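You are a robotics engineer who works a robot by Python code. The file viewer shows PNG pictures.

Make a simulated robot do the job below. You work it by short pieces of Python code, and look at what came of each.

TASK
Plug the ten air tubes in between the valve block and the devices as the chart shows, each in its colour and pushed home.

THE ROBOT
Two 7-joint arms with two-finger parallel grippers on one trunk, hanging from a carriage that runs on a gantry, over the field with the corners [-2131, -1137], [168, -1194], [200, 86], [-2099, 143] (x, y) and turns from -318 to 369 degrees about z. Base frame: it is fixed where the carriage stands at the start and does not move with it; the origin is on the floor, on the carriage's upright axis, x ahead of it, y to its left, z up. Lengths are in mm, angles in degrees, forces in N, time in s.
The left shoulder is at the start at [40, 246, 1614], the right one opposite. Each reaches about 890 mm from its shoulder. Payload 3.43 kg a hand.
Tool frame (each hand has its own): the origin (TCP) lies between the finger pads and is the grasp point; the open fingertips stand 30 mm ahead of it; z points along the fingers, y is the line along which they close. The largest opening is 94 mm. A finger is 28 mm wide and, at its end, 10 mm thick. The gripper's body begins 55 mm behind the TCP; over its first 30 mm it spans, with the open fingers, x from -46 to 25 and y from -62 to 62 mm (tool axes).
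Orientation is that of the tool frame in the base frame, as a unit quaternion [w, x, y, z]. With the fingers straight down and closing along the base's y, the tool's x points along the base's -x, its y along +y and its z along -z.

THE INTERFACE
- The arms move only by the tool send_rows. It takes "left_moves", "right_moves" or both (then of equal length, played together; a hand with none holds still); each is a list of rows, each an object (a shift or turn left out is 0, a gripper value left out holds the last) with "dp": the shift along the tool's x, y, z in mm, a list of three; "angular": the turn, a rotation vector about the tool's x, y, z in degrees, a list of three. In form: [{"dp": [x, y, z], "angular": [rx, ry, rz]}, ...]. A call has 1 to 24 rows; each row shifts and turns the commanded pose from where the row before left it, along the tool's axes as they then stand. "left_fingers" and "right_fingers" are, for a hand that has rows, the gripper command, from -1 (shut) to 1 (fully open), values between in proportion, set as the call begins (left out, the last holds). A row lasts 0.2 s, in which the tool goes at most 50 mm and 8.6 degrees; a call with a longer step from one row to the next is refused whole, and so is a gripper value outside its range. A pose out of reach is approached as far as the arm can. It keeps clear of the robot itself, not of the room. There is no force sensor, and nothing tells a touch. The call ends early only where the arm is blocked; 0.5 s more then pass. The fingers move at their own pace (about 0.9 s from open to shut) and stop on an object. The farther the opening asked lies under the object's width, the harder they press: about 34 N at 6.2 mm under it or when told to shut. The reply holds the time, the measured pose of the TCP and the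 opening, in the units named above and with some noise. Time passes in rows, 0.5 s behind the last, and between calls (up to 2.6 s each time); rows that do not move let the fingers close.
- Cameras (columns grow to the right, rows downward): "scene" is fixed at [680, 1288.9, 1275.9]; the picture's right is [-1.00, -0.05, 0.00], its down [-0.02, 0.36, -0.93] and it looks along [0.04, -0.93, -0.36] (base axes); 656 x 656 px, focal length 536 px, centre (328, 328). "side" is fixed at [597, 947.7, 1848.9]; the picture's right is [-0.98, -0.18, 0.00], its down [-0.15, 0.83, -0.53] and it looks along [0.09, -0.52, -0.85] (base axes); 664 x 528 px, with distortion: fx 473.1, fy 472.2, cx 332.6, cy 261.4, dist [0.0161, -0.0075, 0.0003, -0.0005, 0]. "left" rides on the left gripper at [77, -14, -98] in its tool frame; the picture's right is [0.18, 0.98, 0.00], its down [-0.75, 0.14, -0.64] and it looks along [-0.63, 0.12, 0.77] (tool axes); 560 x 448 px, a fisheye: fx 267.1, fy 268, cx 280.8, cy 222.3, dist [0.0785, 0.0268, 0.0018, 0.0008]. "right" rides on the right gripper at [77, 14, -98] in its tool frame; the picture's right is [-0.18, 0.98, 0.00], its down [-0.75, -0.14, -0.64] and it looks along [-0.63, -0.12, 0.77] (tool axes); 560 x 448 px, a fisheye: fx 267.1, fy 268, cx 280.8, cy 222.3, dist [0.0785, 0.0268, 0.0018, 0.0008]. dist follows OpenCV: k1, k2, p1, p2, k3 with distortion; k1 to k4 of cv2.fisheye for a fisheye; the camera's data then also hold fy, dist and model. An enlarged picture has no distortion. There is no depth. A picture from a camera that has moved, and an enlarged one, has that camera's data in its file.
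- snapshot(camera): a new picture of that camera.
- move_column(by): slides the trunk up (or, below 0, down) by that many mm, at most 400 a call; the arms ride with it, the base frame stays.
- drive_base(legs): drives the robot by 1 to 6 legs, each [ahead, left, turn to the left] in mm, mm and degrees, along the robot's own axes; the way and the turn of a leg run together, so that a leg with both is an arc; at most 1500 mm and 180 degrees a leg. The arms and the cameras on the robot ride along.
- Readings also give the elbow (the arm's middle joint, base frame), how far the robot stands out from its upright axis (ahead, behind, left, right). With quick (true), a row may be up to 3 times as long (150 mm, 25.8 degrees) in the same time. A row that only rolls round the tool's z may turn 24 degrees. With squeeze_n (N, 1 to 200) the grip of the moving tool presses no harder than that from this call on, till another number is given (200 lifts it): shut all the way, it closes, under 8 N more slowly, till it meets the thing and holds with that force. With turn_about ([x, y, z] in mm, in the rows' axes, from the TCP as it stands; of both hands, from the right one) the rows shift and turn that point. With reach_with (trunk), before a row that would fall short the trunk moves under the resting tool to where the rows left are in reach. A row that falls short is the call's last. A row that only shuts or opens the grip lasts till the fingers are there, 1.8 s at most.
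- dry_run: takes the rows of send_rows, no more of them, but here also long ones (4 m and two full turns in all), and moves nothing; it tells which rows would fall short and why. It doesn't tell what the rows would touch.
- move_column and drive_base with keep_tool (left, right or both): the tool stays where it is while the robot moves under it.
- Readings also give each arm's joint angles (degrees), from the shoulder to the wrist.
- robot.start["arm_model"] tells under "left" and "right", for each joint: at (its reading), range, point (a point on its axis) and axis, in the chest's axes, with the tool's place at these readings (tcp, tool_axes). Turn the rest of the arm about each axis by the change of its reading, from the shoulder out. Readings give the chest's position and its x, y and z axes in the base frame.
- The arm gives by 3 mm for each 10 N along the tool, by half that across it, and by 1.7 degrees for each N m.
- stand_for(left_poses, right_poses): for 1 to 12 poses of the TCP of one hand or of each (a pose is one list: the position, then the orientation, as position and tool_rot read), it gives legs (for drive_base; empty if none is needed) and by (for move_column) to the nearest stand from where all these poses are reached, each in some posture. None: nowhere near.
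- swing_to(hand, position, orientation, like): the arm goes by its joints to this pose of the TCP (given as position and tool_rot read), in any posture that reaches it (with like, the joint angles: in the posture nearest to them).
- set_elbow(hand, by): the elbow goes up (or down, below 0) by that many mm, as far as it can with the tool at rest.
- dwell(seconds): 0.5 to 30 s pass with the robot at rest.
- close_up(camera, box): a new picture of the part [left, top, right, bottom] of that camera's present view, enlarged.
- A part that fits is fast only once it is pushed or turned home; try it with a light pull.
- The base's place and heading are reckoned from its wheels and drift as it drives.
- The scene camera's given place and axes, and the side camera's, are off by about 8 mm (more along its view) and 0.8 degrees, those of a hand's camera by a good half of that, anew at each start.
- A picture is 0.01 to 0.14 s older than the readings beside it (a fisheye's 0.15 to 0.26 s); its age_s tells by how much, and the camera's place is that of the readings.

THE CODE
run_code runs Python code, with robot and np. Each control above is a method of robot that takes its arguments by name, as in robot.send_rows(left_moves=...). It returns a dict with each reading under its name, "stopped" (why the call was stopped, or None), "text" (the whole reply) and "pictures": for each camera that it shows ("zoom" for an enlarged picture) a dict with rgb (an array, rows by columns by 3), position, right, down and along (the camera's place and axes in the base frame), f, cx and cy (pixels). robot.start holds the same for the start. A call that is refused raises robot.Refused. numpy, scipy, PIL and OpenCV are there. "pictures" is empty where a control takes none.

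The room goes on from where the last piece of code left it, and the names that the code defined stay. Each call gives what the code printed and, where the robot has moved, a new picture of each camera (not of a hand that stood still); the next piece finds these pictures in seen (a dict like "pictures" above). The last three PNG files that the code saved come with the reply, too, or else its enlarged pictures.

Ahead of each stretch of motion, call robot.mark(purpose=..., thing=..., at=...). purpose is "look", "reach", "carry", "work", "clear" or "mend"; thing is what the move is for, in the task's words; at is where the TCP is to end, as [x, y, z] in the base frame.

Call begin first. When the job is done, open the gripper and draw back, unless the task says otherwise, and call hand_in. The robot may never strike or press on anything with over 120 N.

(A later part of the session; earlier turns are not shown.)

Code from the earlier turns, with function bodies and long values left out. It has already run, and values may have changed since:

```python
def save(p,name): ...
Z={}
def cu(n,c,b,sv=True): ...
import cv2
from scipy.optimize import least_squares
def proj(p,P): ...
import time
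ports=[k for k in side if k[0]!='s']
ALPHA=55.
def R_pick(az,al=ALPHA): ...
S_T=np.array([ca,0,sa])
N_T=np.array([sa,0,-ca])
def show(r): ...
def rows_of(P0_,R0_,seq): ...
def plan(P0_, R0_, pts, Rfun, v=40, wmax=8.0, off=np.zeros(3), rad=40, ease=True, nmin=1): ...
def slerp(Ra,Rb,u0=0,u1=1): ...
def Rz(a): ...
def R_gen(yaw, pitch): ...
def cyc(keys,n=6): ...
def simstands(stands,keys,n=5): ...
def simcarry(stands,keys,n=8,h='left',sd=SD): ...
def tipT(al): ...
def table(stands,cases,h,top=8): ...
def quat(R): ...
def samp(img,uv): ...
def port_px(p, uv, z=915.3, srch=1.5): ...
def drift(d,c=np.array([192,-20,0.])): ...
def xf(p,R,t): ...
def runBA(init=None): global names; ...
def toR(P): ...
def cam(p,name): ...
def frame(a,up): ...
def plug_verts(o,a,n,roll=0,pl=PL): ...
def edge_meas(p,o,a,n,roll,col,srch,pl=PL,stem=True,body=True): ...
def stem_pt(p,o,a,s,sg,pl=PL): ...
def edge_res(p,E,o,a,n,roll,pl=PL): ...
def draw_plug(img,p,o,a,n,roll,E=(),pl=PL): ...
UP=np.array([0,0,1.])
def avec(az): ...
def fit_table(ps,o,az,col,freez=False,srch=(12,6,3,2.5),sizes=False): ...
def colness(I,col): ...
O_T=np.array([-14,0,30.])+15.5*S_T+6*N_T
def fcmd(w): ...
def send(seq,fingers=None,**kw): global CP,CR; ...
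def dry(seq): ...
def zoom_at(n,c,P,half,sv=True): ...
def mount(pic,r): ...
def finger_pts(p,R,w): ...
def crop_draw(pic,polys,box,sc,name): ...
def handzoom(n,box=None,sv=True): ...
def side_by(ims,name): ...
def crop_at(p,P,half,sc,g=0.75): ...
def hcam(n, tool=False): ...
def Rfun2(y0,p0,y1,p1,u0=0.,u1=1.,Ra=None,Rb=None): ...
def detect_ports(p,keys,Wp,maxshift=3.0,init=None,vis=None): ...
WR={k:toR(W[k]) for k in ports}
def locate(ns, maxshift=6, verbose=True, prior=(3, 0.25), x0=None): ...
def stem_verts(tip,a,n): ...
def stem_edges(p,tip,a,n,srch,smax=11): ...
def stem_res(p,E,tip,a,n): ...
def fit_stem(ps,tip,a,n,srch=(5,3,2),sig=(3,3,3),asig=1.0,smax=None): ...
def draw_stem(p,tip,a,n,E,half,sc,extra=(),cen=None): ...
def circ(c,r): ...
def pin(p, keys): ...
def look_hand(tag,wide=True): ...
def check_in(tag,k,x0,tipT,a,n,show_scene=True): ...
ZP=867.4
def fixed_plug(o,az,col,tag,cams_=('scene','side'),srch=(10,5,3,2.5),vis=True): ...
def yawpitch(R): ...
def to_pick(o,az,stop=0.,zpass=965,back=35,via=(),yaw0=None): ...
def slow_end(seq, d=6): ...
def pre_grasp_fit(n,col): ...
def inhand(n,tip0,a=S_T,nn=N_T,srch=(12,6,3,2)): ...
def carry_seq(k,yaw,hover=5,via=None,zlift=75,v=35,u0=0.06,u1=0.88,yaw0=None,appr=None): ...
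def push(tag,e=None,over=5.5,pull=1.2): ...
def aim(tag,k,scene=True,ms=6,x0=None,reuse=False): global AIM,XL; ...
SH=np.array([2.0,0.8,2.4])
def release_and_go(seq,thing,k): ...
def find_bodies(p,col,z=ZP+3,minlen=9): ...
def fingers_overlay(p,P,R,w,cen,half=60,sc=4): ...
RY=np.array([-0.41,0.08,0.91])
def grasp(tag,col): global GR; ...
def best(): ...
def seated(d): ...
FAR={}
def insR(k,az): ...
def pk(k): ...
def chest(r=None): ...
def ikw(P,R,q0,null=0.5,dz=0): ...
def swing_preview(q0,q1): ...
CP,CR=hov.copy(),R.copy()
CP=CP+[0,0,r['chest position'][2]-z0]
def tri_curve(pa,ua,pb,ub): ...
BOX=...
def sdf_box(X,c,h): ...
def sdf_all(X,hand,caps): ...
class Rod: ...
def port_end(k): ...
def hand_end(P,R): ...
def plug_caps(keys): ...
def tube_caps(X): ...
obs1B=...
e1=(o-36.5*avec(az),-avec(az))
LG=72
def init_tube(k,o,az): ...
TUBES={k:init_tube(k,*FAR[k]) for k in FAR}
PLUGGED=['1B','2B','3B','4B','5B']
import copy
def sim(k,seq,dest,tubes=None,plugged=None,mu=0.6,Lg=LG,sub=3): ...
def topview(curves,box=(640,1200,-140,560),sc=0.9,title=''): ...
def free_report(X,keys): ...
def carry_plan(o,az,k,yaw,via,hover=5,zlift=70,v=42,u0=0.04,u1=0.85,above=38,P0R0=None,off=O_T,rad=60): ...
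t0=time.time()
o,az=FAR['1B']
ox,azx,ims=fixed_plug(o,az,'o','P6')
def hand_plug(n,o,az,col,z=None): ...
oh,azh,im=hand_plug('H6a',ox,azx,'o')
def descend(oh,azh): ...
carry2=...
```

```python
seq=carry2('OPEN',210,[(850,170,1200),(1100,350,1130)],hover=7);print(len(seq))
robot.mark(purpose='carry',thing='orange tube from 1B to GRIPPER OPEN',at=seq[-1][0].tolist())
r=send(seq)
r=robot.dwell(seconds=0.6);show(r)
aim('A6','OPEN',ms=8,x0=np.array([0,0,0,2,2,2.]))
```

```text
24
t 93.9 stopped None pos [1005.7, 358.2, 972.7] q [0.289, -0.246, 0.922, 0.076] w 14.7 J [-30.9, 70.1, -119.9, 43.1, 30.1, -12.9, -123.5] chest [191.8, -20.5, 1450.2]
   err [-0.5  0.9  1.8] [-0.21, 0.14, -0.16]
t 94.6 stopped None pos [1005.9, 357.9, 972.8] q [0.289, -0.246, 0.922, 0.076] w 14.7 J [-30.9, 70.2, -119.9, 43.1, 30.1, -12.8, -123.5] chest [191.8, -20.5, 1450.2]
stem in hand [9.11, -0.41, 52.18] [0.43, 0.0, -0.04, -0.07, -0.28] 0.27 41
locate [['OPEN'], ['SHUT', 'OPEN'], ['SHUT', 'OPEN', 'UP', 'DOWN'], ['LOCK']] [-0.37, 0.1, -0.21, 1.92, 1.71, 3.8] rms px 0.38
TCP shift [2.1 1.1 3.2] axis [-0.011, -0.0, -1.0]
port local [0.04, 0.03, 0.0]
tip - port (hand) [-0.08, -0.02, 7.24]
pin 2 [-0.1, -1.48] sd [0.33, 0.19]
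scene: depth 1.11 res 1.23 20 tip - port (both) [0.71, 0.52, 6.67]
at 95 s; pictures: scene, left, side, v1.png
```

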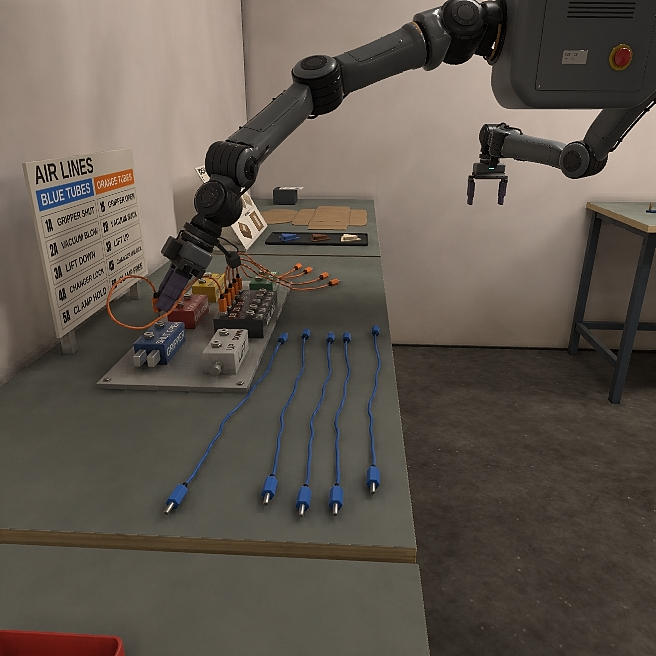

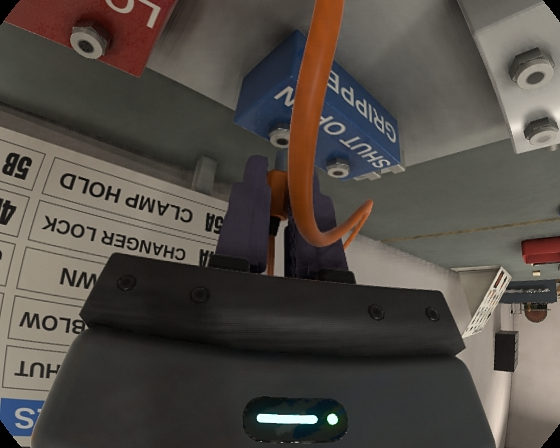

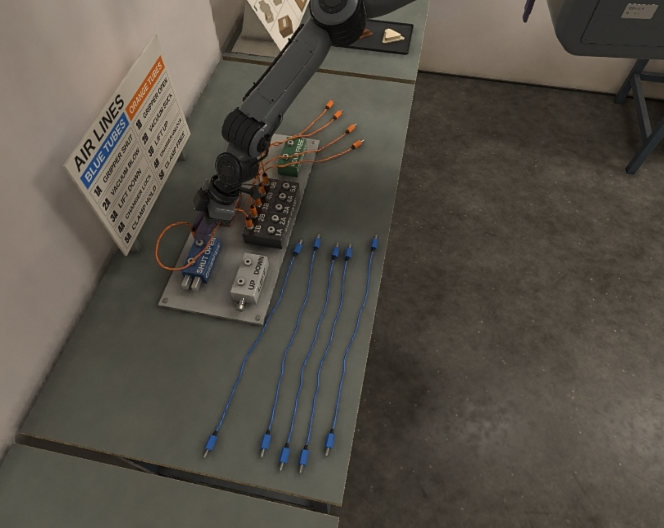

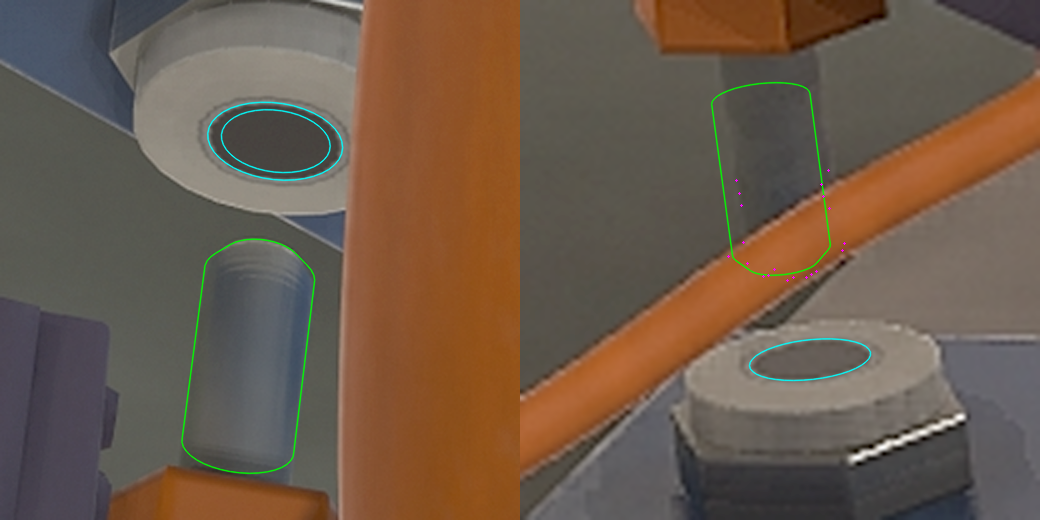

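```python
p1=cam(cu('t7','side',[145,180,265,290]),'side');p2=cam(cu('t7c','scene',[95,255,245,365]),'scene');p3=hcam('A6b');save(Z['A6b'],'v3.png')
```

```text
at 95 s; pictures: t7.png, t7c.png, v3.png
```

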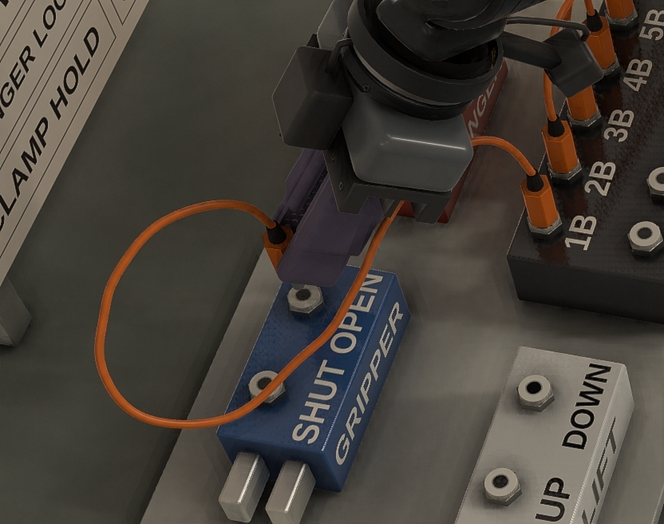

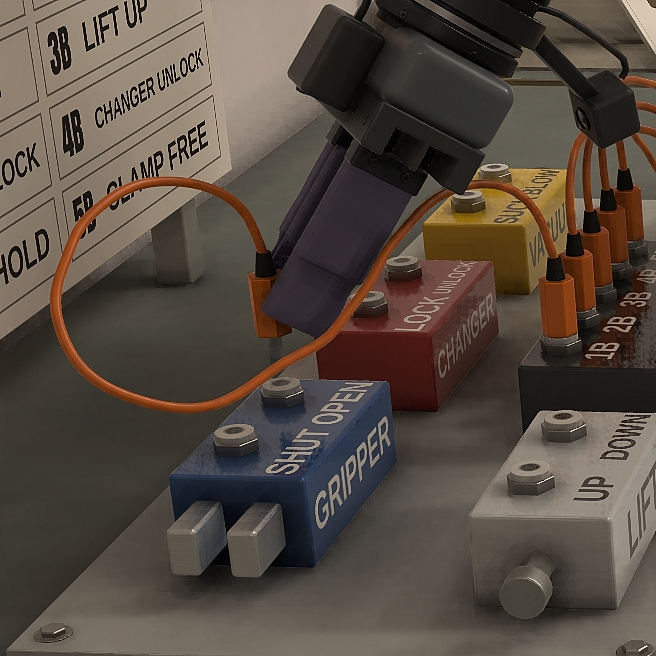

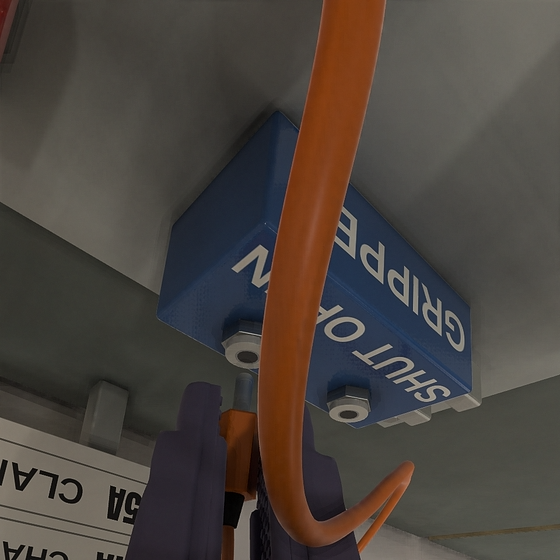

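```python
print(tri_curve(p1,[(400,208),(375,245),(355,290),(330,333),(300,360),(268,392),(230,417),(170,425),(115,395),(100,340),(112,280),(160,220),(225,202)],p2,[(440,195),(400,235),(375,275),(345,320),(310,348),(270,372),(230,398),(180,409),(120,395),(72,355),(56,300),(75,230),(120,192),(175,180),(230,197),(262,250)]))
d=push('S6',AIM['e'])
o,az=FAR['2B'];ox,azx,ims=fixed_plug(o,az,'o','P7');side_by(ims,'v3.png')
```

```text
[[ 965.9  356.8  989.2    0.1]
 [ 977.8  369.7  974.     0. ]
 [ 983.7  390.1  963.6    0. ]
 [ 990.7  411.8  956.8    0.1]
 [1002.9  425.2  950.3    0.1]
 [1014.5  442.3  945.3    0.1]
 [ 983.2  509.3 1039.     0. ]
 [1050.3  471.5  952.6    0.1]
 [1068.7  473.5  977.3    0.1]
 [1082.3  449.6  983.9    0.4]
 [1103.7  401.2  958.9    0.1]
 [1062.7  399.6 1014.8    0.1]
 [1040.7  379.1 1006.6    0.1]]
t 97.1 stopped None pos [1006.7, 357.5, 948.9] q [0.292, -0.247, 0.921, 0.077] w 14.7 J [-31.4, 65.8, -118.8, 36.6, 27.4, -11.2, -121.5] chest [192.0, -20.4, 1450.0]
   err [0.5 0.2 0.3] [-0.05, -0.19, -0.02]
locate [[], ['SHUT'], ['UP'], ['LOCK']] [-0.27, -0.33, -0.43, 1.54, 2.75, 1.91] rms px 0.17
TCP shift [2.3 1.8 2.1] SEATED tip [0.59, 0.76, -15.95]
plug [700.86, -80.68, 867.91, 231.32] 0.25 [37, 36]
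at 97 s; pictures: scene, left, side, v2.png, v3.png
```

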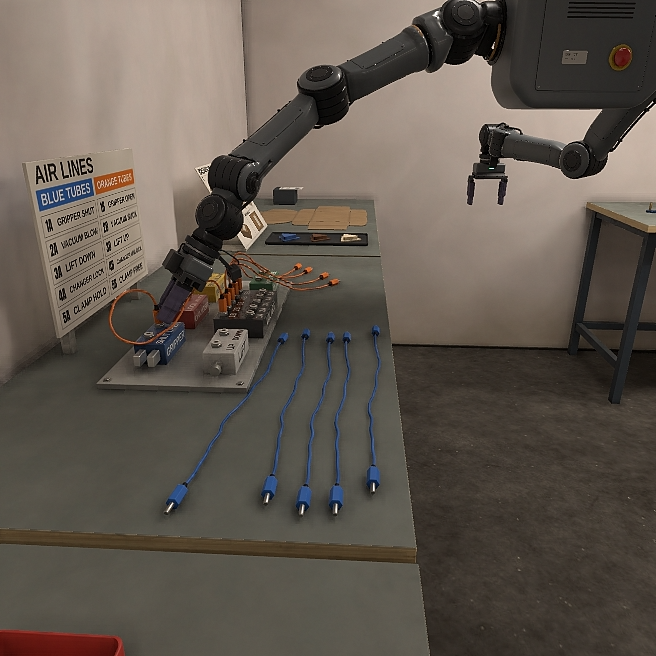

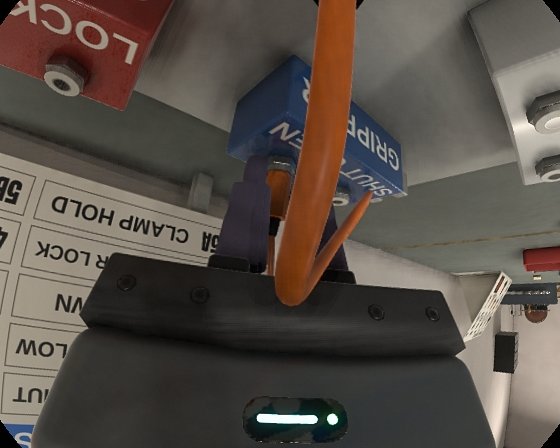

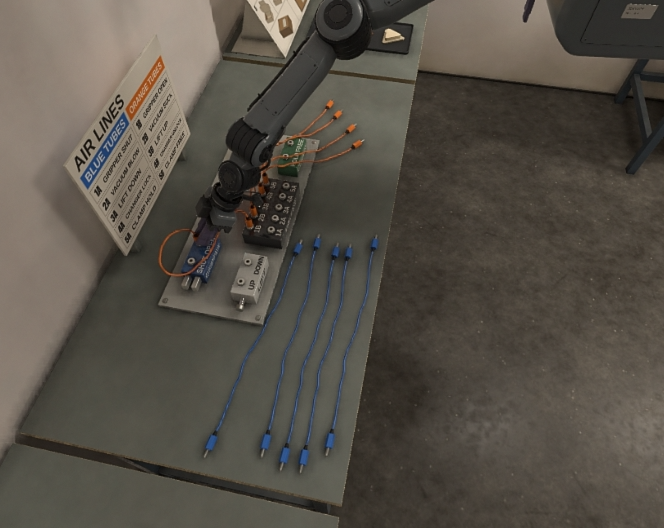

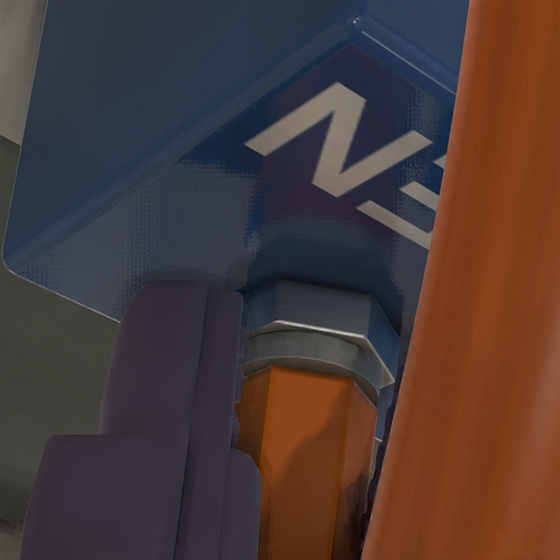

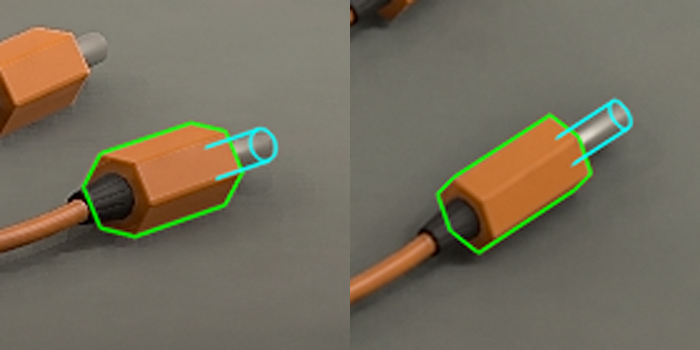

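```python
CG=np.array([0.831,-0.377,0.409])
def crs(a,b): return np.stack([a[:,1]*b[:,2]-a[:,2]*b[:,1],a[:,2]*b[:,0]-a[:,0]*b[:,2],a[:,0]*b[:,1]-a[:,1]*b[:,0]],1)
def twist(Y,n0,n1,prev,grad=False):
    e=np.diff(Y,axis=0);l=np.linalg.norm(e,axis=1);t=e/l[:,None];U=crs(t,np.tile(CG,(len(t),1)));U/=np.linalg.norm(U,axis=1)[:,None];U[0]=n0;U[-1]=n1
    a,b=t[:-1],t[1:];den=1+(a*b).sum(1);Ut=U[:-1]-(a+b)*((U[:-1]*b).sum(1)/den)[:,None]
    th=np.arctan2((crs(Ut,U[1:])*b).sum(1),(Ut*U[1:]).sum(1)).sum();th=prev+(th-prev+np.pi)%(2*np.pi)-np.pi
    if not grad: return th
    kb=2*crs(a,b)/den[:,None];ge=np.zeros_like(e);ge[:-1]+=kb/(2*l[:-1,None]);ge[1:]+=kb/(2*l[1:,None]);G=np.zeros_like(Y);G[1:]+=ge;G[:-1]-=ge
    return th,G
def rstep(s,e0,e1,hand=None,caps=None,it=25,damp=0.05):
    N=s.N;X0=s.X.copy();Y=np.r_[[e0[0]-e0[1]*s.l],s.X,[e1[0]-e1[1]*s.l]];Y[1]=e0[0];Y[N]=e1[0];fr=np.arange(2,N);idx=(fr[:,None]*3+np.arange(3)).ravel();kc=400.
    kt=s.gj*LG**3/(s.l*(N-1));KB=np.kron(s.B,np.eye(3))
    def EG(Y,H=False):
        X=Y[1:-1];e=np.diff(X,axis=0);n=np.linalg.norm(e,axis=1);t=e/n[:,None];st=n-s.l;d,g=sdf_all(X,hand,caps);pen=np.maximum(-d,0);pen[[0,1,-2,-1]]=0
        dx=X-X0;dt=dx-s.nn*(dx*s.nn).sum(1)[:,None];m=np.sqrt((dt**2).sum(1)+0.04);BY=s.B@Y
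        E=.5*(Y*BY).sum()+.5*s.ks*(st**2).sum()+s.l*X[:,2].sum()+.5*kc*(pen**2).sum()+(s.mu*s.fn*m).sum()+.5*damp*(dx**2).sum()
        if not H: return E+.5*kt*twist(Y,e0[2],e1[2],s.th)**2
        s.th,gt=twist(Y,e0[2],e1[2],s.th,True);E+=.5*kt*s.th**2
        G=BY+kt*s.th*gt;f=s.ks*st[:,None]*t;G[1:-2]-=f;G[2:-1]+=f;G[1:-1,2]+=s.l;G[1:-1]+=-kc*pen[:,None]*g+(s.mu*s.fn/m)[:,None]*dt+damp*dx
        Hh=(KB+kt*np.outer(gt.ravel(),gt.ravel())).reshape(N+2,3,N+2,3);tt=t[:,:,None]*t[:,None];K=s.ks*(tt+np.maximum(st/n,0)[:,None,None]*(np.eye(3)-tt));i=np.arange(1,N)
        Hh[i,:,i,:]+=K;Hh[i+1,:,i+1,:]+=K;Hh[i,:,i+1,:]-=K;Hh[i+1,:,i,:]-=K;j=np.arange(1,N+1)
        Hh[j,:,j,:]+=kc*(pen>0)[:,None,None]*g[:,:,None]*g[:,None]+(s.mu*s.fn/m)[:,None,None]*(np.eye(3)-s.nn[:,:,None]*s.nn[:,None])+damp*np.eye(3)
        return E,G.ravel()[idx],Hh.reshape(3*N+6,-1)[np.ix_(idx,idx)],pen,g,st
    for _ in range(it):
        E,G,H,pen,g,st=EG(Y,True);p=-np.linalg.solve(H,G).reshape(-1,3);a=min(1,6/np.abs(p).max())
        for _2 in range(8):
            Y2=Y.copy();Y2[fr]+=a*p
            if EG(Y2)<E: break
            a*=0.4
        Y=Y2
        if np.abs(a*p).max()<0.02: break
    s.X=Y[1:-1];s.fn=0.5*s.fn+0.5*np.minimum(kc*pen,300);s.nn=np.where((pen>0)[:,None],g,s.nn);s.tension=s.ks*st.max()
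Rod.step=rstep;Rod.gj=2.0;Rod.th=0.
YAW={'5B':150,'4B':150,'3B':150,'2B':152,'1B':152,'OPEN':210}
def port_end(k,yaw=None): return (WR[k]+[0,0,36.],UP,avec(YAW[k] if yaw is None else yaw))
def hand_end(P,R): return (P+R@(O_T-36.5*S_T),-R@S_T,R@N_T)
def init_tube(k,o,az):
    e0=port_end(k);e1=(o-36.5*avec(az),-avec(az),UP);d=e1[0]-e0[0];h=d*[1,1,0]/np.linalg.norm(d[:2])
    X=[e0[0],e0[0]+[0,0,30]+h*10,e0[0]+[0,0,35]+h*60,e0[0]+d*0.6+[0,0,10],e1[0]+e1[1]*60,e1[0]];rd=Rod(X,Lg=LG);rd.mu=0.2
    for _ in range(12): rd.step(e0,e1)
    return rd
def sim(k,seq,dest,tubes=None,plugged=None,mu=0.6,gj=None,sub=3,Lg=None):
    tubes=TUBES if tubes is None else tubes;plugged=PLUGGED if plugged is None else plugged
    rd=copy.deepcopy(tubes[k]);rd.mu=mu
    if gj is not None: rd.gj=gj
    if Lg: rd.B=rd.B*(Lg/LG)**3;rd.gj*=(Lg/LG)**3
    caps=np.vstack([plug_caps([j for j in plugged if j!=k])]+[tube_caps(t.X) for j,t in tubes.items() if j!=k]);tmax=0;hist=[]
    for (P0_,R0_),(P1_,R1_) in zip(seq[:-1],seq[1:]):
        f=slerp(R0_,R1_)
        for u in np.linspace(0,1,sub+1)[1:]:
            P,R=P0_+(P1_-P0_)*u,f(u);rd.step(port_end(k),hand_end(P,R),(P,R),caps,it=12);tmax=max(tmax,rd.tension)
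        hist.append(rd.X.copy())
    for _ in range(4): rd.step(port_end(k),hand_end(P,R),(P,R),caps)
    held=rd.X.copy();e1=port_end(dest,yawpitch(R)[0]);h=hand_end(P,R)[0][2]-e1[0][2];caps=np.vstack([caps,plug_caps([dest,k])])
    for u in np.linspace(0,1,4): rd.step(port_end(k),hand_end(P-[0,0,h*u],R),(P-[0,0,h*u],R),caps)
    for _ in range(10): rd.step(port_end(k),e1,None,caps)
    return rd,held,hist,tmax
TUBES={k:init_tube(k,*FAR[k]) for k in FAR};print({k:round(np.degrees(t.th)) for k,t in TUBES.items()})
sq=carry_plan(*FAR['1B'],'OPEN',210,[(850,170,1200),(1100,350,1130)],hover=7);t0=time.time();ims=[]
for gj,Lg in [(0.8,72),(2,72),(5,72),(0.8,90),(2,90),(5,90)]:
    rd,held,hist,tm=sim('1B',sq,'OPEN',gj=gj,Lg=Lg);print(gj,Lg,round(np.degrees(rd.th)),held[[8,14,18,22,28,34]].round().tolist(),round(time.time()-t0))
    a,b=p1['rgb'].copy(),p2['rgb'].copy()
    for im,p in((a,p1),(b,p2)): cv2.polylines(im,[proj(p,held).astype(np.int32)],False,(0,255,0),3)
    ims.append(cv2.resize(np.vstack([a[100:500,40:600],b[130:480,30:590]]),None,fx=0.42,fy=0.42,interpolation=cv2.INTER_AREA))
side_by(ims,'v1.png')
```

```text
{'5B': -8, '4B': -36, '3B': -62, '2B': -40, '1B': -62}
0.8 72 -11 [[956.0, 367.0, 966.0], [993.0, 407.0, 929.0], [1029.0, 426.0, 913.0], [1072.0, 435.0, 914.0], [1108.0, 420.0, 962.0], [1073.0, 389.0, 1004.0]] 2
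2 72 -1 [[953.0, 369.0, 965.0], [989.0, 409.0, 928.0], [1024.0, 429.0, 913.0], [1066.0, 440.0, 916.0], [1103.0, 426.0, 963.0], [1072.0, 392.0, 1004.0]] 3
5 72 2 [[951.0, 369.0, 965.0], [986.0, 410.0, 928.0], [1022.0, 431.0, 913.0], [1064.0, 442.0, 916.0], [1102.0, 428.0, 962.0], [1071.0, 393.0, 1004.0]] 5
0.8 90 72 [[938.0, 372.0, 973.0], [958.0, 423.0, 937.0], [985.0, 454.0, 922.0], [1021.0, 476.0, 930.0], [1058.0, 464.0, 979.0], [1049.0, 411.0, 1011.0]] 6
2 90 32 [[949.0, 369.0, 971.0], [975.0, 415.0, 932.0], [1004.0, 444.0, 916.0], [1040.0, 465.0, 924.0], [1073.0, 456.0, 976.0], [1055.0, 407.0, 1010.0]] 7
5 90 12 [[953.0, 367.0, 970.0], [981.0, 412.0, 930.0], [1010.0, 440.0, 914.0], [1047.0, 461.0, 922.0], [1078.0, 453.0, 975.0], [1057.0, 406.0, 1010.0]] 9
at 97 s; pictures: v1.png
```

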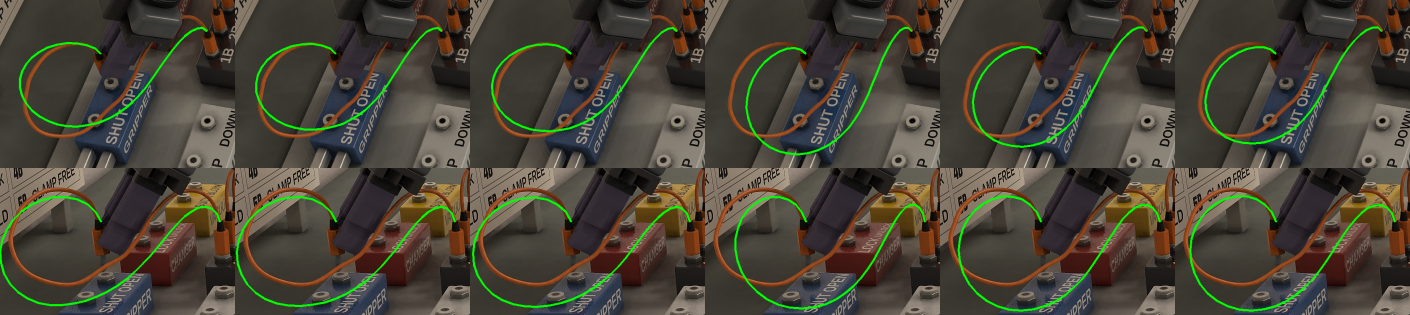

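```python
LG=82;Rod.gj=3.;Rod.__init__.__defaults__=(432,82,0.6,41)
TUBES={k:init_tube(k,*FAR[k]) for k in FAR}
TUBES['1B']=sim('1B',sq,'OPEN')[0];PLUGGED=['1B','2B','3B','4B','5B','OPEN']
FAR['2B']=(ox,azx)
def tryroutes(k,dest,routes,watch,src=None,name='v1.png',box=(700,1200,-140,560),sc=0.62,mus=(0.5,),tubes=None):
    ims=[];out=[];tubes=TUBES if tubes is None else tubes
    for yaw,via in routes:
        sq=carry_plan(*(src or FAR[k]),dest,yaw,via);cs=[(t.X,(255,170,90),1) for j,t in tubes.items() if j!=k]+[(np.array([p+R@O_T for p,R in sq]),(0,160,0),1)]
        for mu,c in zip(mus,[(255,0,0),(200,0,200)]):
            rd,held,hist,tm=sim(k,sq,dest,mu=mu,tubes=tubes);cs+=[(held,(120,120,255),1),(rd.X,c,2)]
            print(len(out),yaw,via,'rows',len(sq),'T',round(tm),'tw',round(np.degrees(rd.th)),{a:b for a,b in free_report(rd.X,watch).items() if b[0]<45},'held/dest',free_report(held[:-8],[dest])[dest])
        out.append(rd);ims.append(topview(cs,box,sc,title=f'{k}-{dest} #{len(out)-1}'))
    side_by(ims,name);return out
WATCH=['LOCK','UNLOCK','SHUT','BLOW','SUCK','UP','DOWN','HOLD','FREE','1A','2A','3A','4A','5A']
t0=time.time()
r2=tryroutes('2B','SUCK',[(210,[(850,0,1100)]),(210,[(870,60,1180),(1100,100,1130)]),(210,[(870,100,1200),(1110,200,1150)]),(240,[(870,60,1180),(1100,100,1130)]),(210,[(870,0,1130),(1090,20,1060)])],WATCH)
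r4=tryroutes('4B','UNLOCK',[(210,[(900,-20,1100)]),(210,[(900,0,1170),(1110,150,1150)]),(210,[(920,-50,1130),(1110,100,1050)]),(240,[(900,0,1170),(1110,150,1150)]),(260,[(920,-50,1130),(1100,100,1050)])],WATCH,name='v2.png')
r3=tryroutes('3B','UP',[(225,[(830,100,1150)]),(225,[(860,100,1200),(1020,400,1150)]),(225,[(860,100,1200),(940,520,1100)]),(250,[(860,100,1200),(1000,480,1100)]),(225,[(750,150,1100),(800,450,1050)])],WATCH,name='v3.png')
print(time.time()-t0)
```

```text
0 210 [(850, 0, 1100)] rows 17 T 123 tw 9 {'SUCK': (0, 36), 'HOLD': (31, 37), '2A': (23, 68), '3A': (7, 64), '4A': (31, 49), '5A': (32, 16)} held/dest (73, 77)
1 210 [(870, 60, 1180), (1100, 100, 1130)] rows 22 T 104 tw 10 {'LOCK': (12, 32), 'SUCK': (0, 36)} held/dest (68, 75)
2 210 [(870, 100, 1200), (1110, 200, 1150)] rows 25 T 109 tw 10 {'LOCK': (12, 32), 'SUCK': (0, 36)} held/dest (68, 75)
3 240 [(870, 60, 1180), (1100, 100, 1130)] rows 22 T 104 tw 4 {'LOCK': (22, 34), 'SUCK': (0, 36)} held/dest (69, 75)
4 210 [(870, 0, 1130), (1090, 20, 1060)] rows 19 T 309 tw 10 {'SUCK': (0, 36), 'HOLD': (31, 37), '2A': (23, 68), '3A': (7, 64), '4A': (31, 49), '5A': (32, 17)} held/dest (69, 84)
0 210 [(900, -20, 1100)] rows 18 T 495 tw 14 {'LOCK': (35, -20), 'UNLOCK': (0, 36)} held/dest (68, 71)
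1 210 [(900, 0, 1170), (1110, 150, 1150)] rows 23 T 307 tw 14 {'LOCK': (35, -20), 'UNLOCK': (0, 36)} held/dest (68, 71)
2 210 [(920, -50, 1130), (1110, 100, 1050)] rows 21 T 138 tw 34 {'UNLOCK': (0, 36), 'HOLD': (10, 1), '5A': (42, 69)} held/dest (69, 62)
3 240 [(900, 0, 1170), (1110, 150, 1150)] rows 23 T 284 tw 12 {'LOCK': (44, 63), 'UNLOCK': (0, 36)} held/dest (68, 72)
4 260 [(920, -50, 1130), (1100, 100, 1050)] rows 21 T 119 tw 29 {'UNLOCK': (0, 36), 'SUCK': (39, 12), 'HOLD': (11, 0), '5A': (40, 68)} held/dest (53, 97)
0 225 [(830, 100, 1150)] rows 22 T 202 tw 17 {'UP': (0, 36), 'DOWN': (5, 3), '1A': (44, 52)} held/dest (11, -5)
1 225 [(860, 100, 1200), (1020, 400, 1150)] rows 27 T 173 tw 40 {'UP': (0, 36), 'DOWN': (5, 0)} held/dest (27, -6)
2 225 [(860, 100, 1200), (940, 520, 1100)] rows 27 T 270 tw 34 {'UP': (0, 36), 'DOWN': (4, 0)} held/dest (20, -5)
3 250 [(860, 100, 1200), (1000, 480, 1100)] rows 27 T 136 tw 57 {'UP': (0, 36), 'DOWN': (21, 0)} held/dest (52, -5)
4 225 [(750, 150, 1100), (800, 450, 1050)] rows 23 T 177 tw 20 {'UP': (0, 36), 'DOWN': (5, 3), '1A': (44, 47)} held/dest (12, -5)
20.045730352401733
at 97 s; pictures: v1.png, v2.png, v3.png
```

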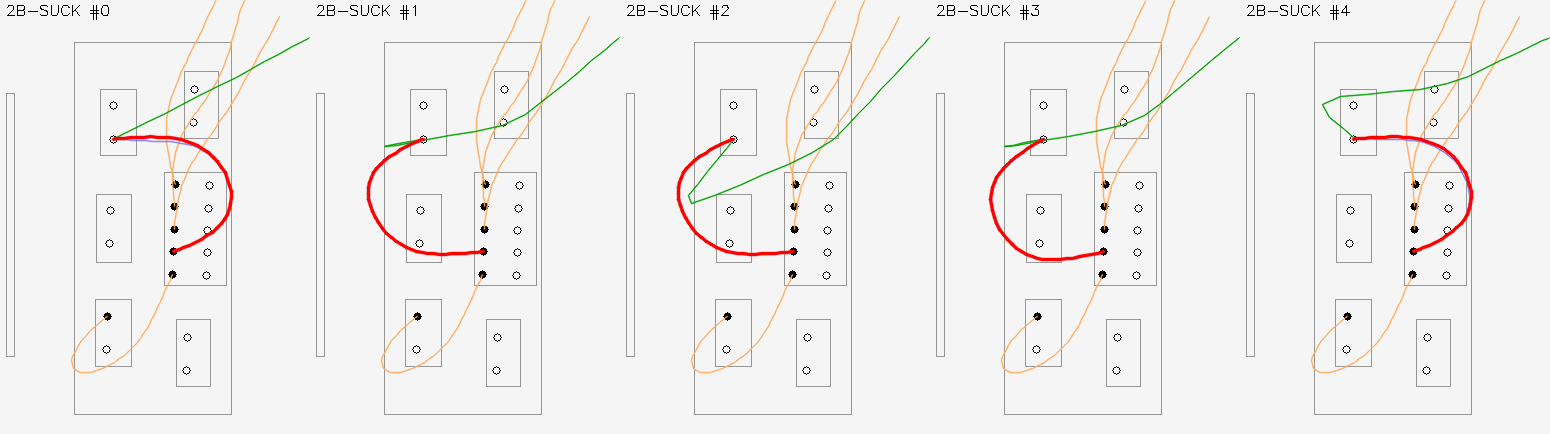

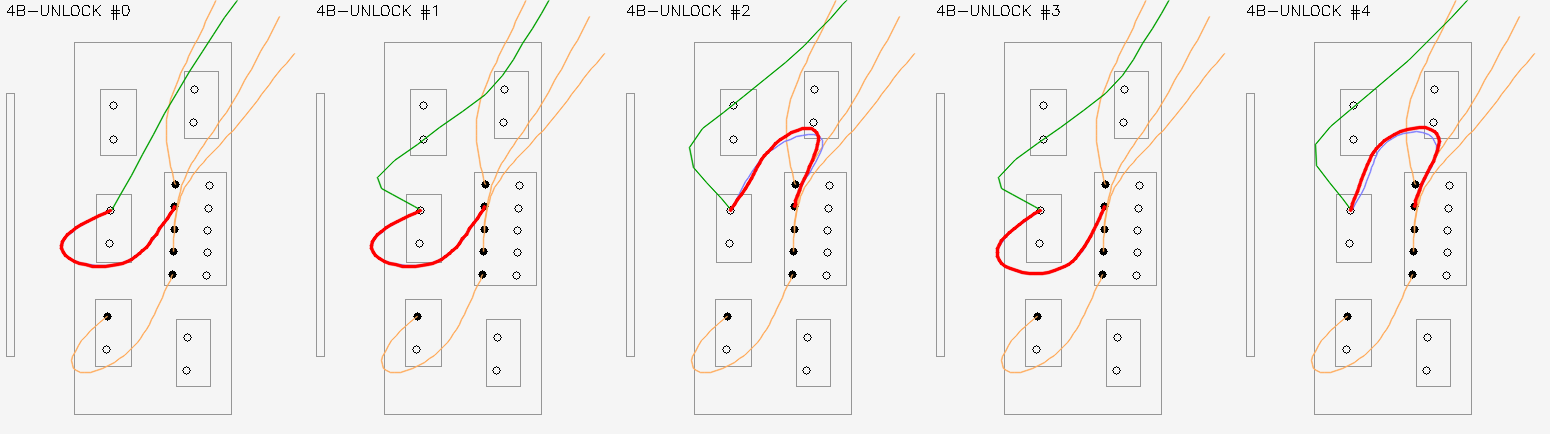

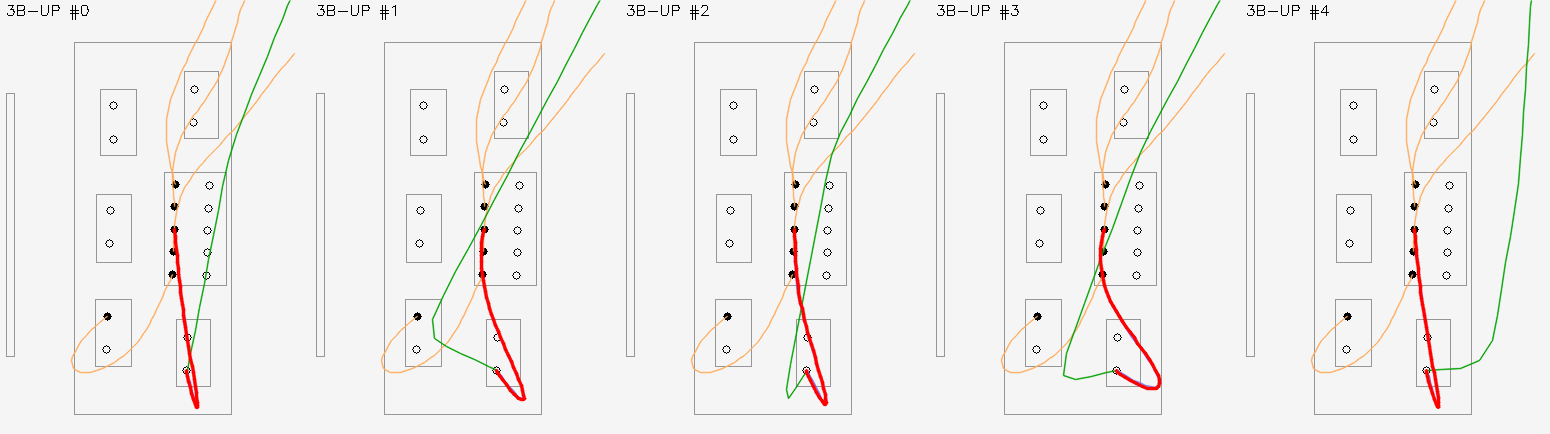

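```python
OFFF=np.array([-0.5,-4.0,-1.2]);SH=np.array([2.1,1.1,3.0])
def back_to_pick(o,az,zhigh=1065,stop=0,mid=None,back=35):
    y0,p0=yawpitch(CR);O0=CP+CR@O_T;Ob=O0-CR[:,2]*back;d=(o-Ob)*[1,1,0];L=np.linalg.norm(d);d/=L
    pts=[Ob,np.r_[(Ob+d*25)[:2],zhigh]]+([np.array(m,float) for m in mid] if mid is not None else [np.r_[(o-d*0.3*L)[:2],zhigh-15]])+[o+[0,0,75],o+[0,0,stop]]
    Ls=np.linalg.norm(np.diff([O0]+pts,axis=0),axis=1);T=Ls.sum()
    return slow_end(plan(CP,CR,pts,Rfun2(y0,p0,az,ALPHA,(Ls[0]+0.6*Ls[1])/T,1-(55-stop)/T,Ra=CR),off=O_T,v=44,rad=55),5)
def dry2(seq): return dry(seq if len(seq)<=24 else seq[1::2]+[seq[-1]])
def settle_send(seq,n=3):
    if len(seq)+n<=24 or len(seq)>24: return send(seq+[seq[-1]]*n)
    r=send(seq)
    if not r['stopped']: r=robot.dwell(seconds=max(0.5,0.2*n));show(r)
    return r
def release_and_go(seq,thing,k):
    robot.mark(purpose='clear',thing='plug in '+k,at=(CP-CR[:,2]*35).tolist())
    r=send([(CP,CR)],fcmd(25))
    robot.mark(purpose='reach',thing=thing,at=seq[-1][0].tolist())
    return settle_send(seq,2)
o,az=FAR['2B'];seq=back_to_pick(o+OFFF,az+0.4)
if dry2(seq):
    r=release_and_go(seq,'far end of the orange tube from 2B','GRIPPER OPEN');handzoom('G7a',sv=False);cu('t8','side',[145,130,325,290])
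    grasp('G7','o');seq=carry2('SUCK',240,[(870,60,1180),(1100,100,1130)],hover=6)
    if 13<GR['w']<16 and dry2(seq):
        robot.mark(purpose='carry',thing='orange tube from 2B to VACUUM SUCK',at=seq[-1][0].tolist())
        r=settle_send(seq);aim('A7','SUCK',ms=8,x0=np.array([0,0,0,2,1.5,3.]))
```

```text
19 every row is in reach
t 97.9 stopped None pos [1006.0, 357.2, 949.0] q [0.292, -0.247, 0.921, 0.077] w 24.6 J [-31.2, 66.2, -118.9, 37.4, 27.5, -11.5, -121.8] chest [191.8, -20.5, 1450.2]
   err [-0.2 -0.1  0.4] [-0.05, -0.19, -0.02]
t 102.2 stopped None pos [719.6, -59.5, 887.8] q [-0.414, -0.387, 0.798, -0.204] w 24.6 J [-15.2, 68.6, -94.1, 59.3, 71.8, 36.2, -107.1] chest [191.8, -20.6, 1450.2]
   err [-0.6  0.  -1.6] [-0.17, -0.24, 0.18]
before grip: s,n,y [0.49, 1.3, -0.81] yaw 0.43 e 0.24 122
t 103.2 stopped None pos [719.6, -59.3, 887.9] q [-0.414, -0.387, 0.798, -0.203] w 14.6 J [-15.2, 68.7, -94.1, 59.3, 71.8, 36.1, -107.1] chest [191.8, -20.5, 1450.2]
   err [-0.6  0.2 -1.5] [-0.08, -0.2, 0.13]
stem in hand [9.77, -0.37, 52.12] [-0.05, -0.0, 0.08, 0.14, 0.49] 0.2 41
21 every row is in reach
t 108.1 stopped None pos [1003.0, 64.0, 972.0] q [0.259, -0.478, 0.826, 0.149] w 14.6 J [-46.6, 93.7, -32.8, 68.4, -38.8, 1.1, -132.8] chest [192.2, -18.9, 1449.1]
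   err [-2.   0.4  2. ] [-0.24, 0.04, 0.09]
stem in hand [10.14, -0.44, 52.64] [0.64, 0.0, -0.07, -0.28, -0.25] 0.33 40
locate [['SUCK'], ['SUCK', 'BLOW'], ['HOLD', '2A', '3A', '4A', '5A'], ['BLOW']] [0.0, -0.05, -0.09, -0.91, 2.16, 3.15] rms px 1.74
TCP shift [-0.7  2.1  3.2] axis [-0.008, 0.002, -1.0]
port local [0.05, -0.02, 0.0]
tip - port (hand) [-2.84, 0.98, 5.57]
no ports for pin
scene: depth -2.44 res 1.18 29 tip - port (both) [-3.74, -0.92, 6.82]
at 108 s; pictures: scene, left, side, t8.png, v1.png
```

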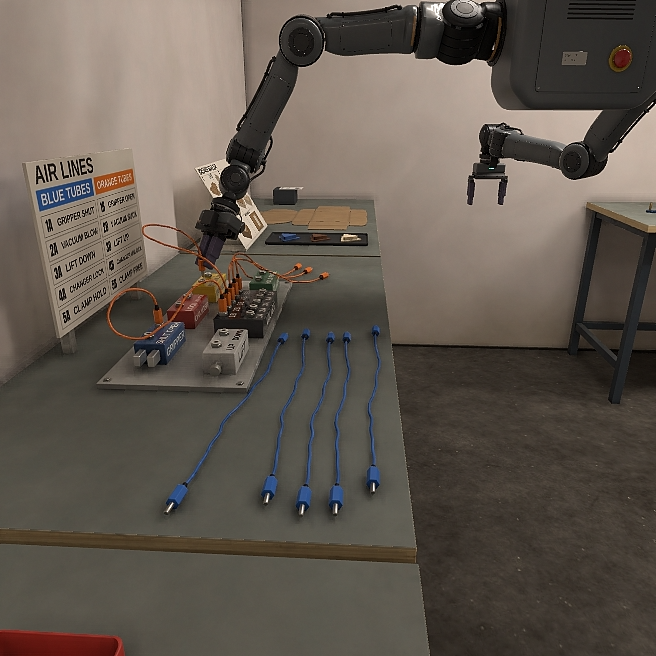

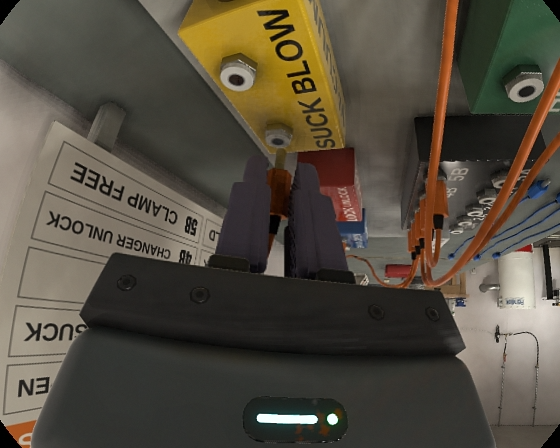

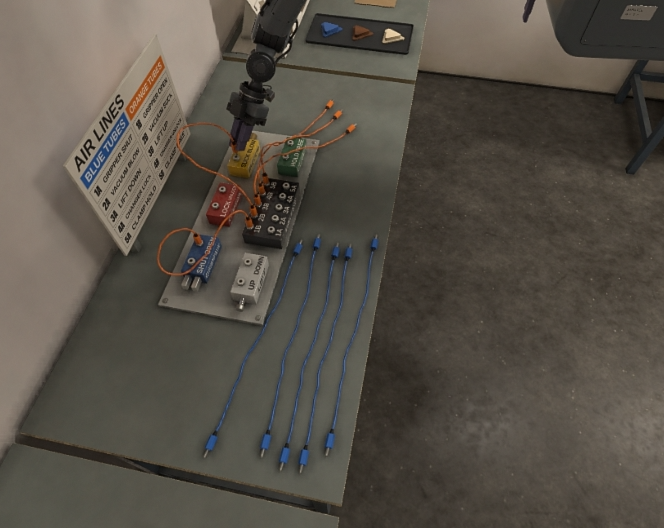

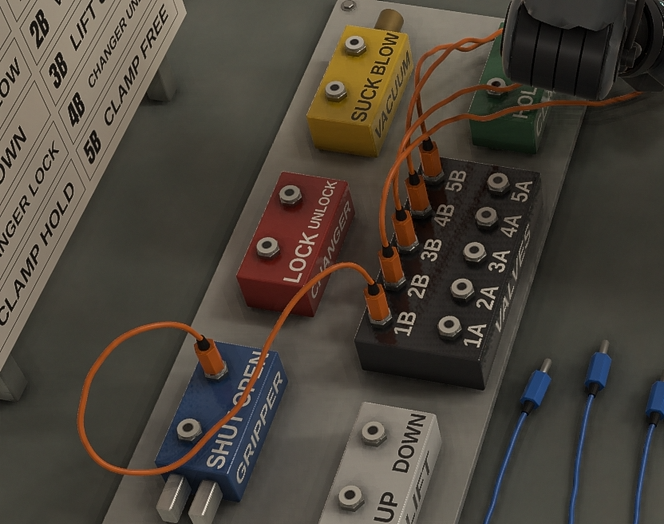

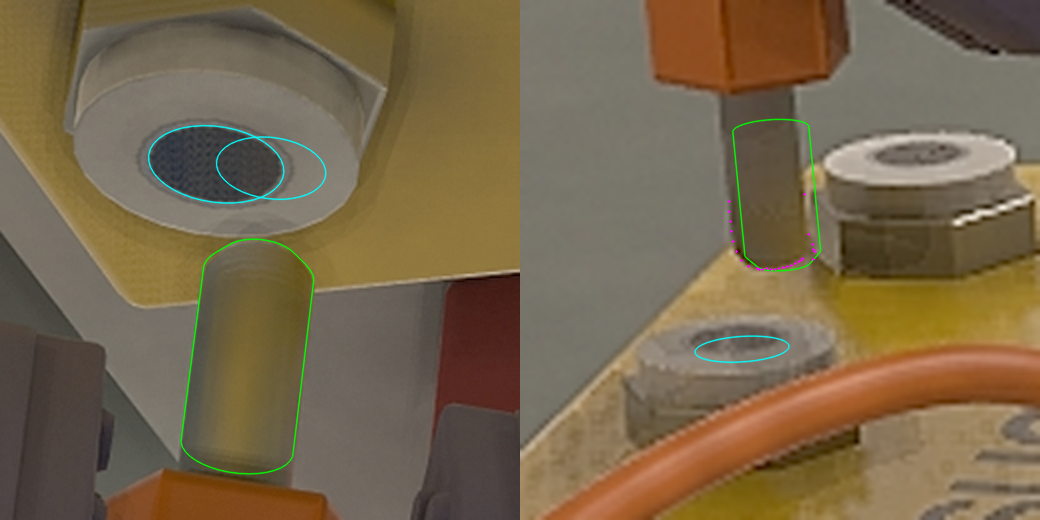

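```python
_dp=detect_ports
def detect_ports(p,keys,Wp,maxshift=3.0):
    keys=[k for k in keys if (p['position'][2]-Wp[k][2])/np.linalg.norm(p['position']-Wp[k])>0.25]
    return _dp(p,keys,Wp,maxshift)
def ext_check(tag,k,tw,a,n,ry,c='side'):
    pz=zoom_at(tag+c,c,WR[k]+[0,0,10],55,False);near=sorted(ports,key=lambda j:np.linalg.norm(WR[j]-WR[k]))[:6];pz=pin(pz,near);dd=0.
    for s in(3,2,2):
        E=stem_edges(pz,tw+dd*ry,a,n,s,8)
        if len(E)<8: break
        so=least_squares(lambda y:stem_res(pz,E,tw+y[0]*ry,a,n),[dd],loss='cauchy',f_scale=s/4);dd=so.x[0]
    else: print(c,'depth',round(dd,2),'res',round(float(np.median(np.abs(so.fun))),2),'->',np.round(tw+dd*ry-WR[k],2).tolist())
    return draw_stem(pz,tw,a,n,[],45,6,[circ(WR[k],3.66)])
aim('A7','SUCK',ms=3,reuse=True,scene=False)
tw=WR['SUCK']+AIM['e'];im=ext_check('A7','SUCK',tw,CR@GR['a'],CR@GR['n'],CR@RY);side_by([im],'v2.png')
```

```text
stem in hand [10.15, -0.43, 52.66] [0.02, 0.0, 0.01, -0.27, -0.15] 0.33 42
locate [['SUCK'], ['SUCK', 'BLOW'], ['HOLD', '2A', '3A', '4A', '5A'], ['BLOW']] [0.0, -0.05, -0.09, -0.9, 2.15, 3.15] rms px 1.74
TCP shift [-0.7  2.1  3.2] axis [-0.008, 0.002, -1.0]
port local [0.05, -0.02, 0.0]
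tip - port (hand) [-2.85, 0.99, 5.55]
pin 3 [-0.25, -0.24] sd [0.94, 0.47]
side depth -1.05 res 0.52 -> [-3.23, 0.16, 6.08]
at 108 s; pictures: v1.png, v2.png
```

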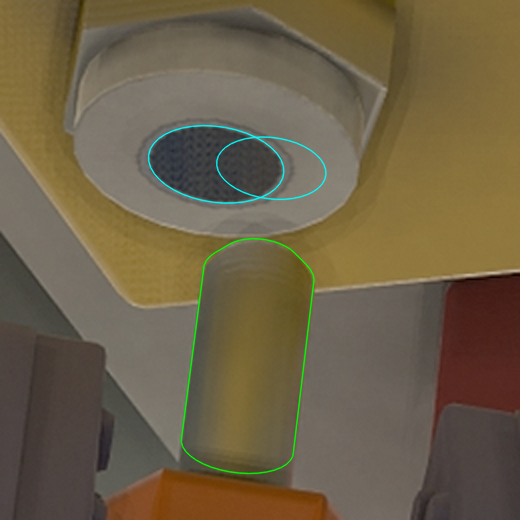

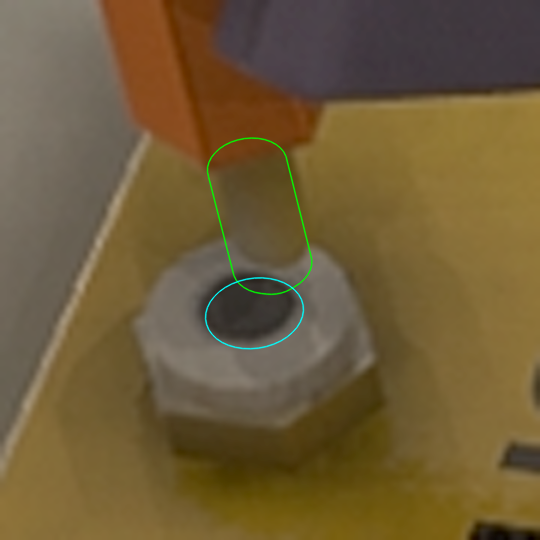

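```python
print(CR@RY);GR['tip']=GR['tip']-1.6*RY
d=push('S7',AIM['e']-1.6*(CR@RY))
o,az=FAR['3B'];ox,azx,ims=fixed_plug(o,az,'o','P8');FAR['3B']=(ox,azx)
p1=cam(cu('t9','side',[150,105,310,245]),'side');p2=cam(cu('t9c','scene',[100,205,270,345]),'scene')
```

```text
[ 0.4  0.8 -0.5]
t 110.9 stopped None pos [1007.6, 63.4, 950.8] q [0.259, -0.477, 0.826, 0.152] w 14.6 J [-39.6, 84.7, -27.1, 60.4, -46.7, -4.9, -144.2] chest [192.1, -18.9, 1448.9]
   err [-0.8 -0.5  2.2] [0.07, 0.22, 0.08]
locate [[], ['BLOW'], ['HOLD', '5A'], ['BLOW']] [0.07, 0.25, 0.17, 0.85, 0.81, 2.29] rms px 0.08
TCP shift [0.4 1.  2.2] SEATED tip [0.78, -1.0, -16.13]
plug [730.75, -143.1, 868.01, 240.15] 0.24 [32, 33]
at 111 s; pictures: scene, left, side, v2.png, t9.png, t9c.png
```

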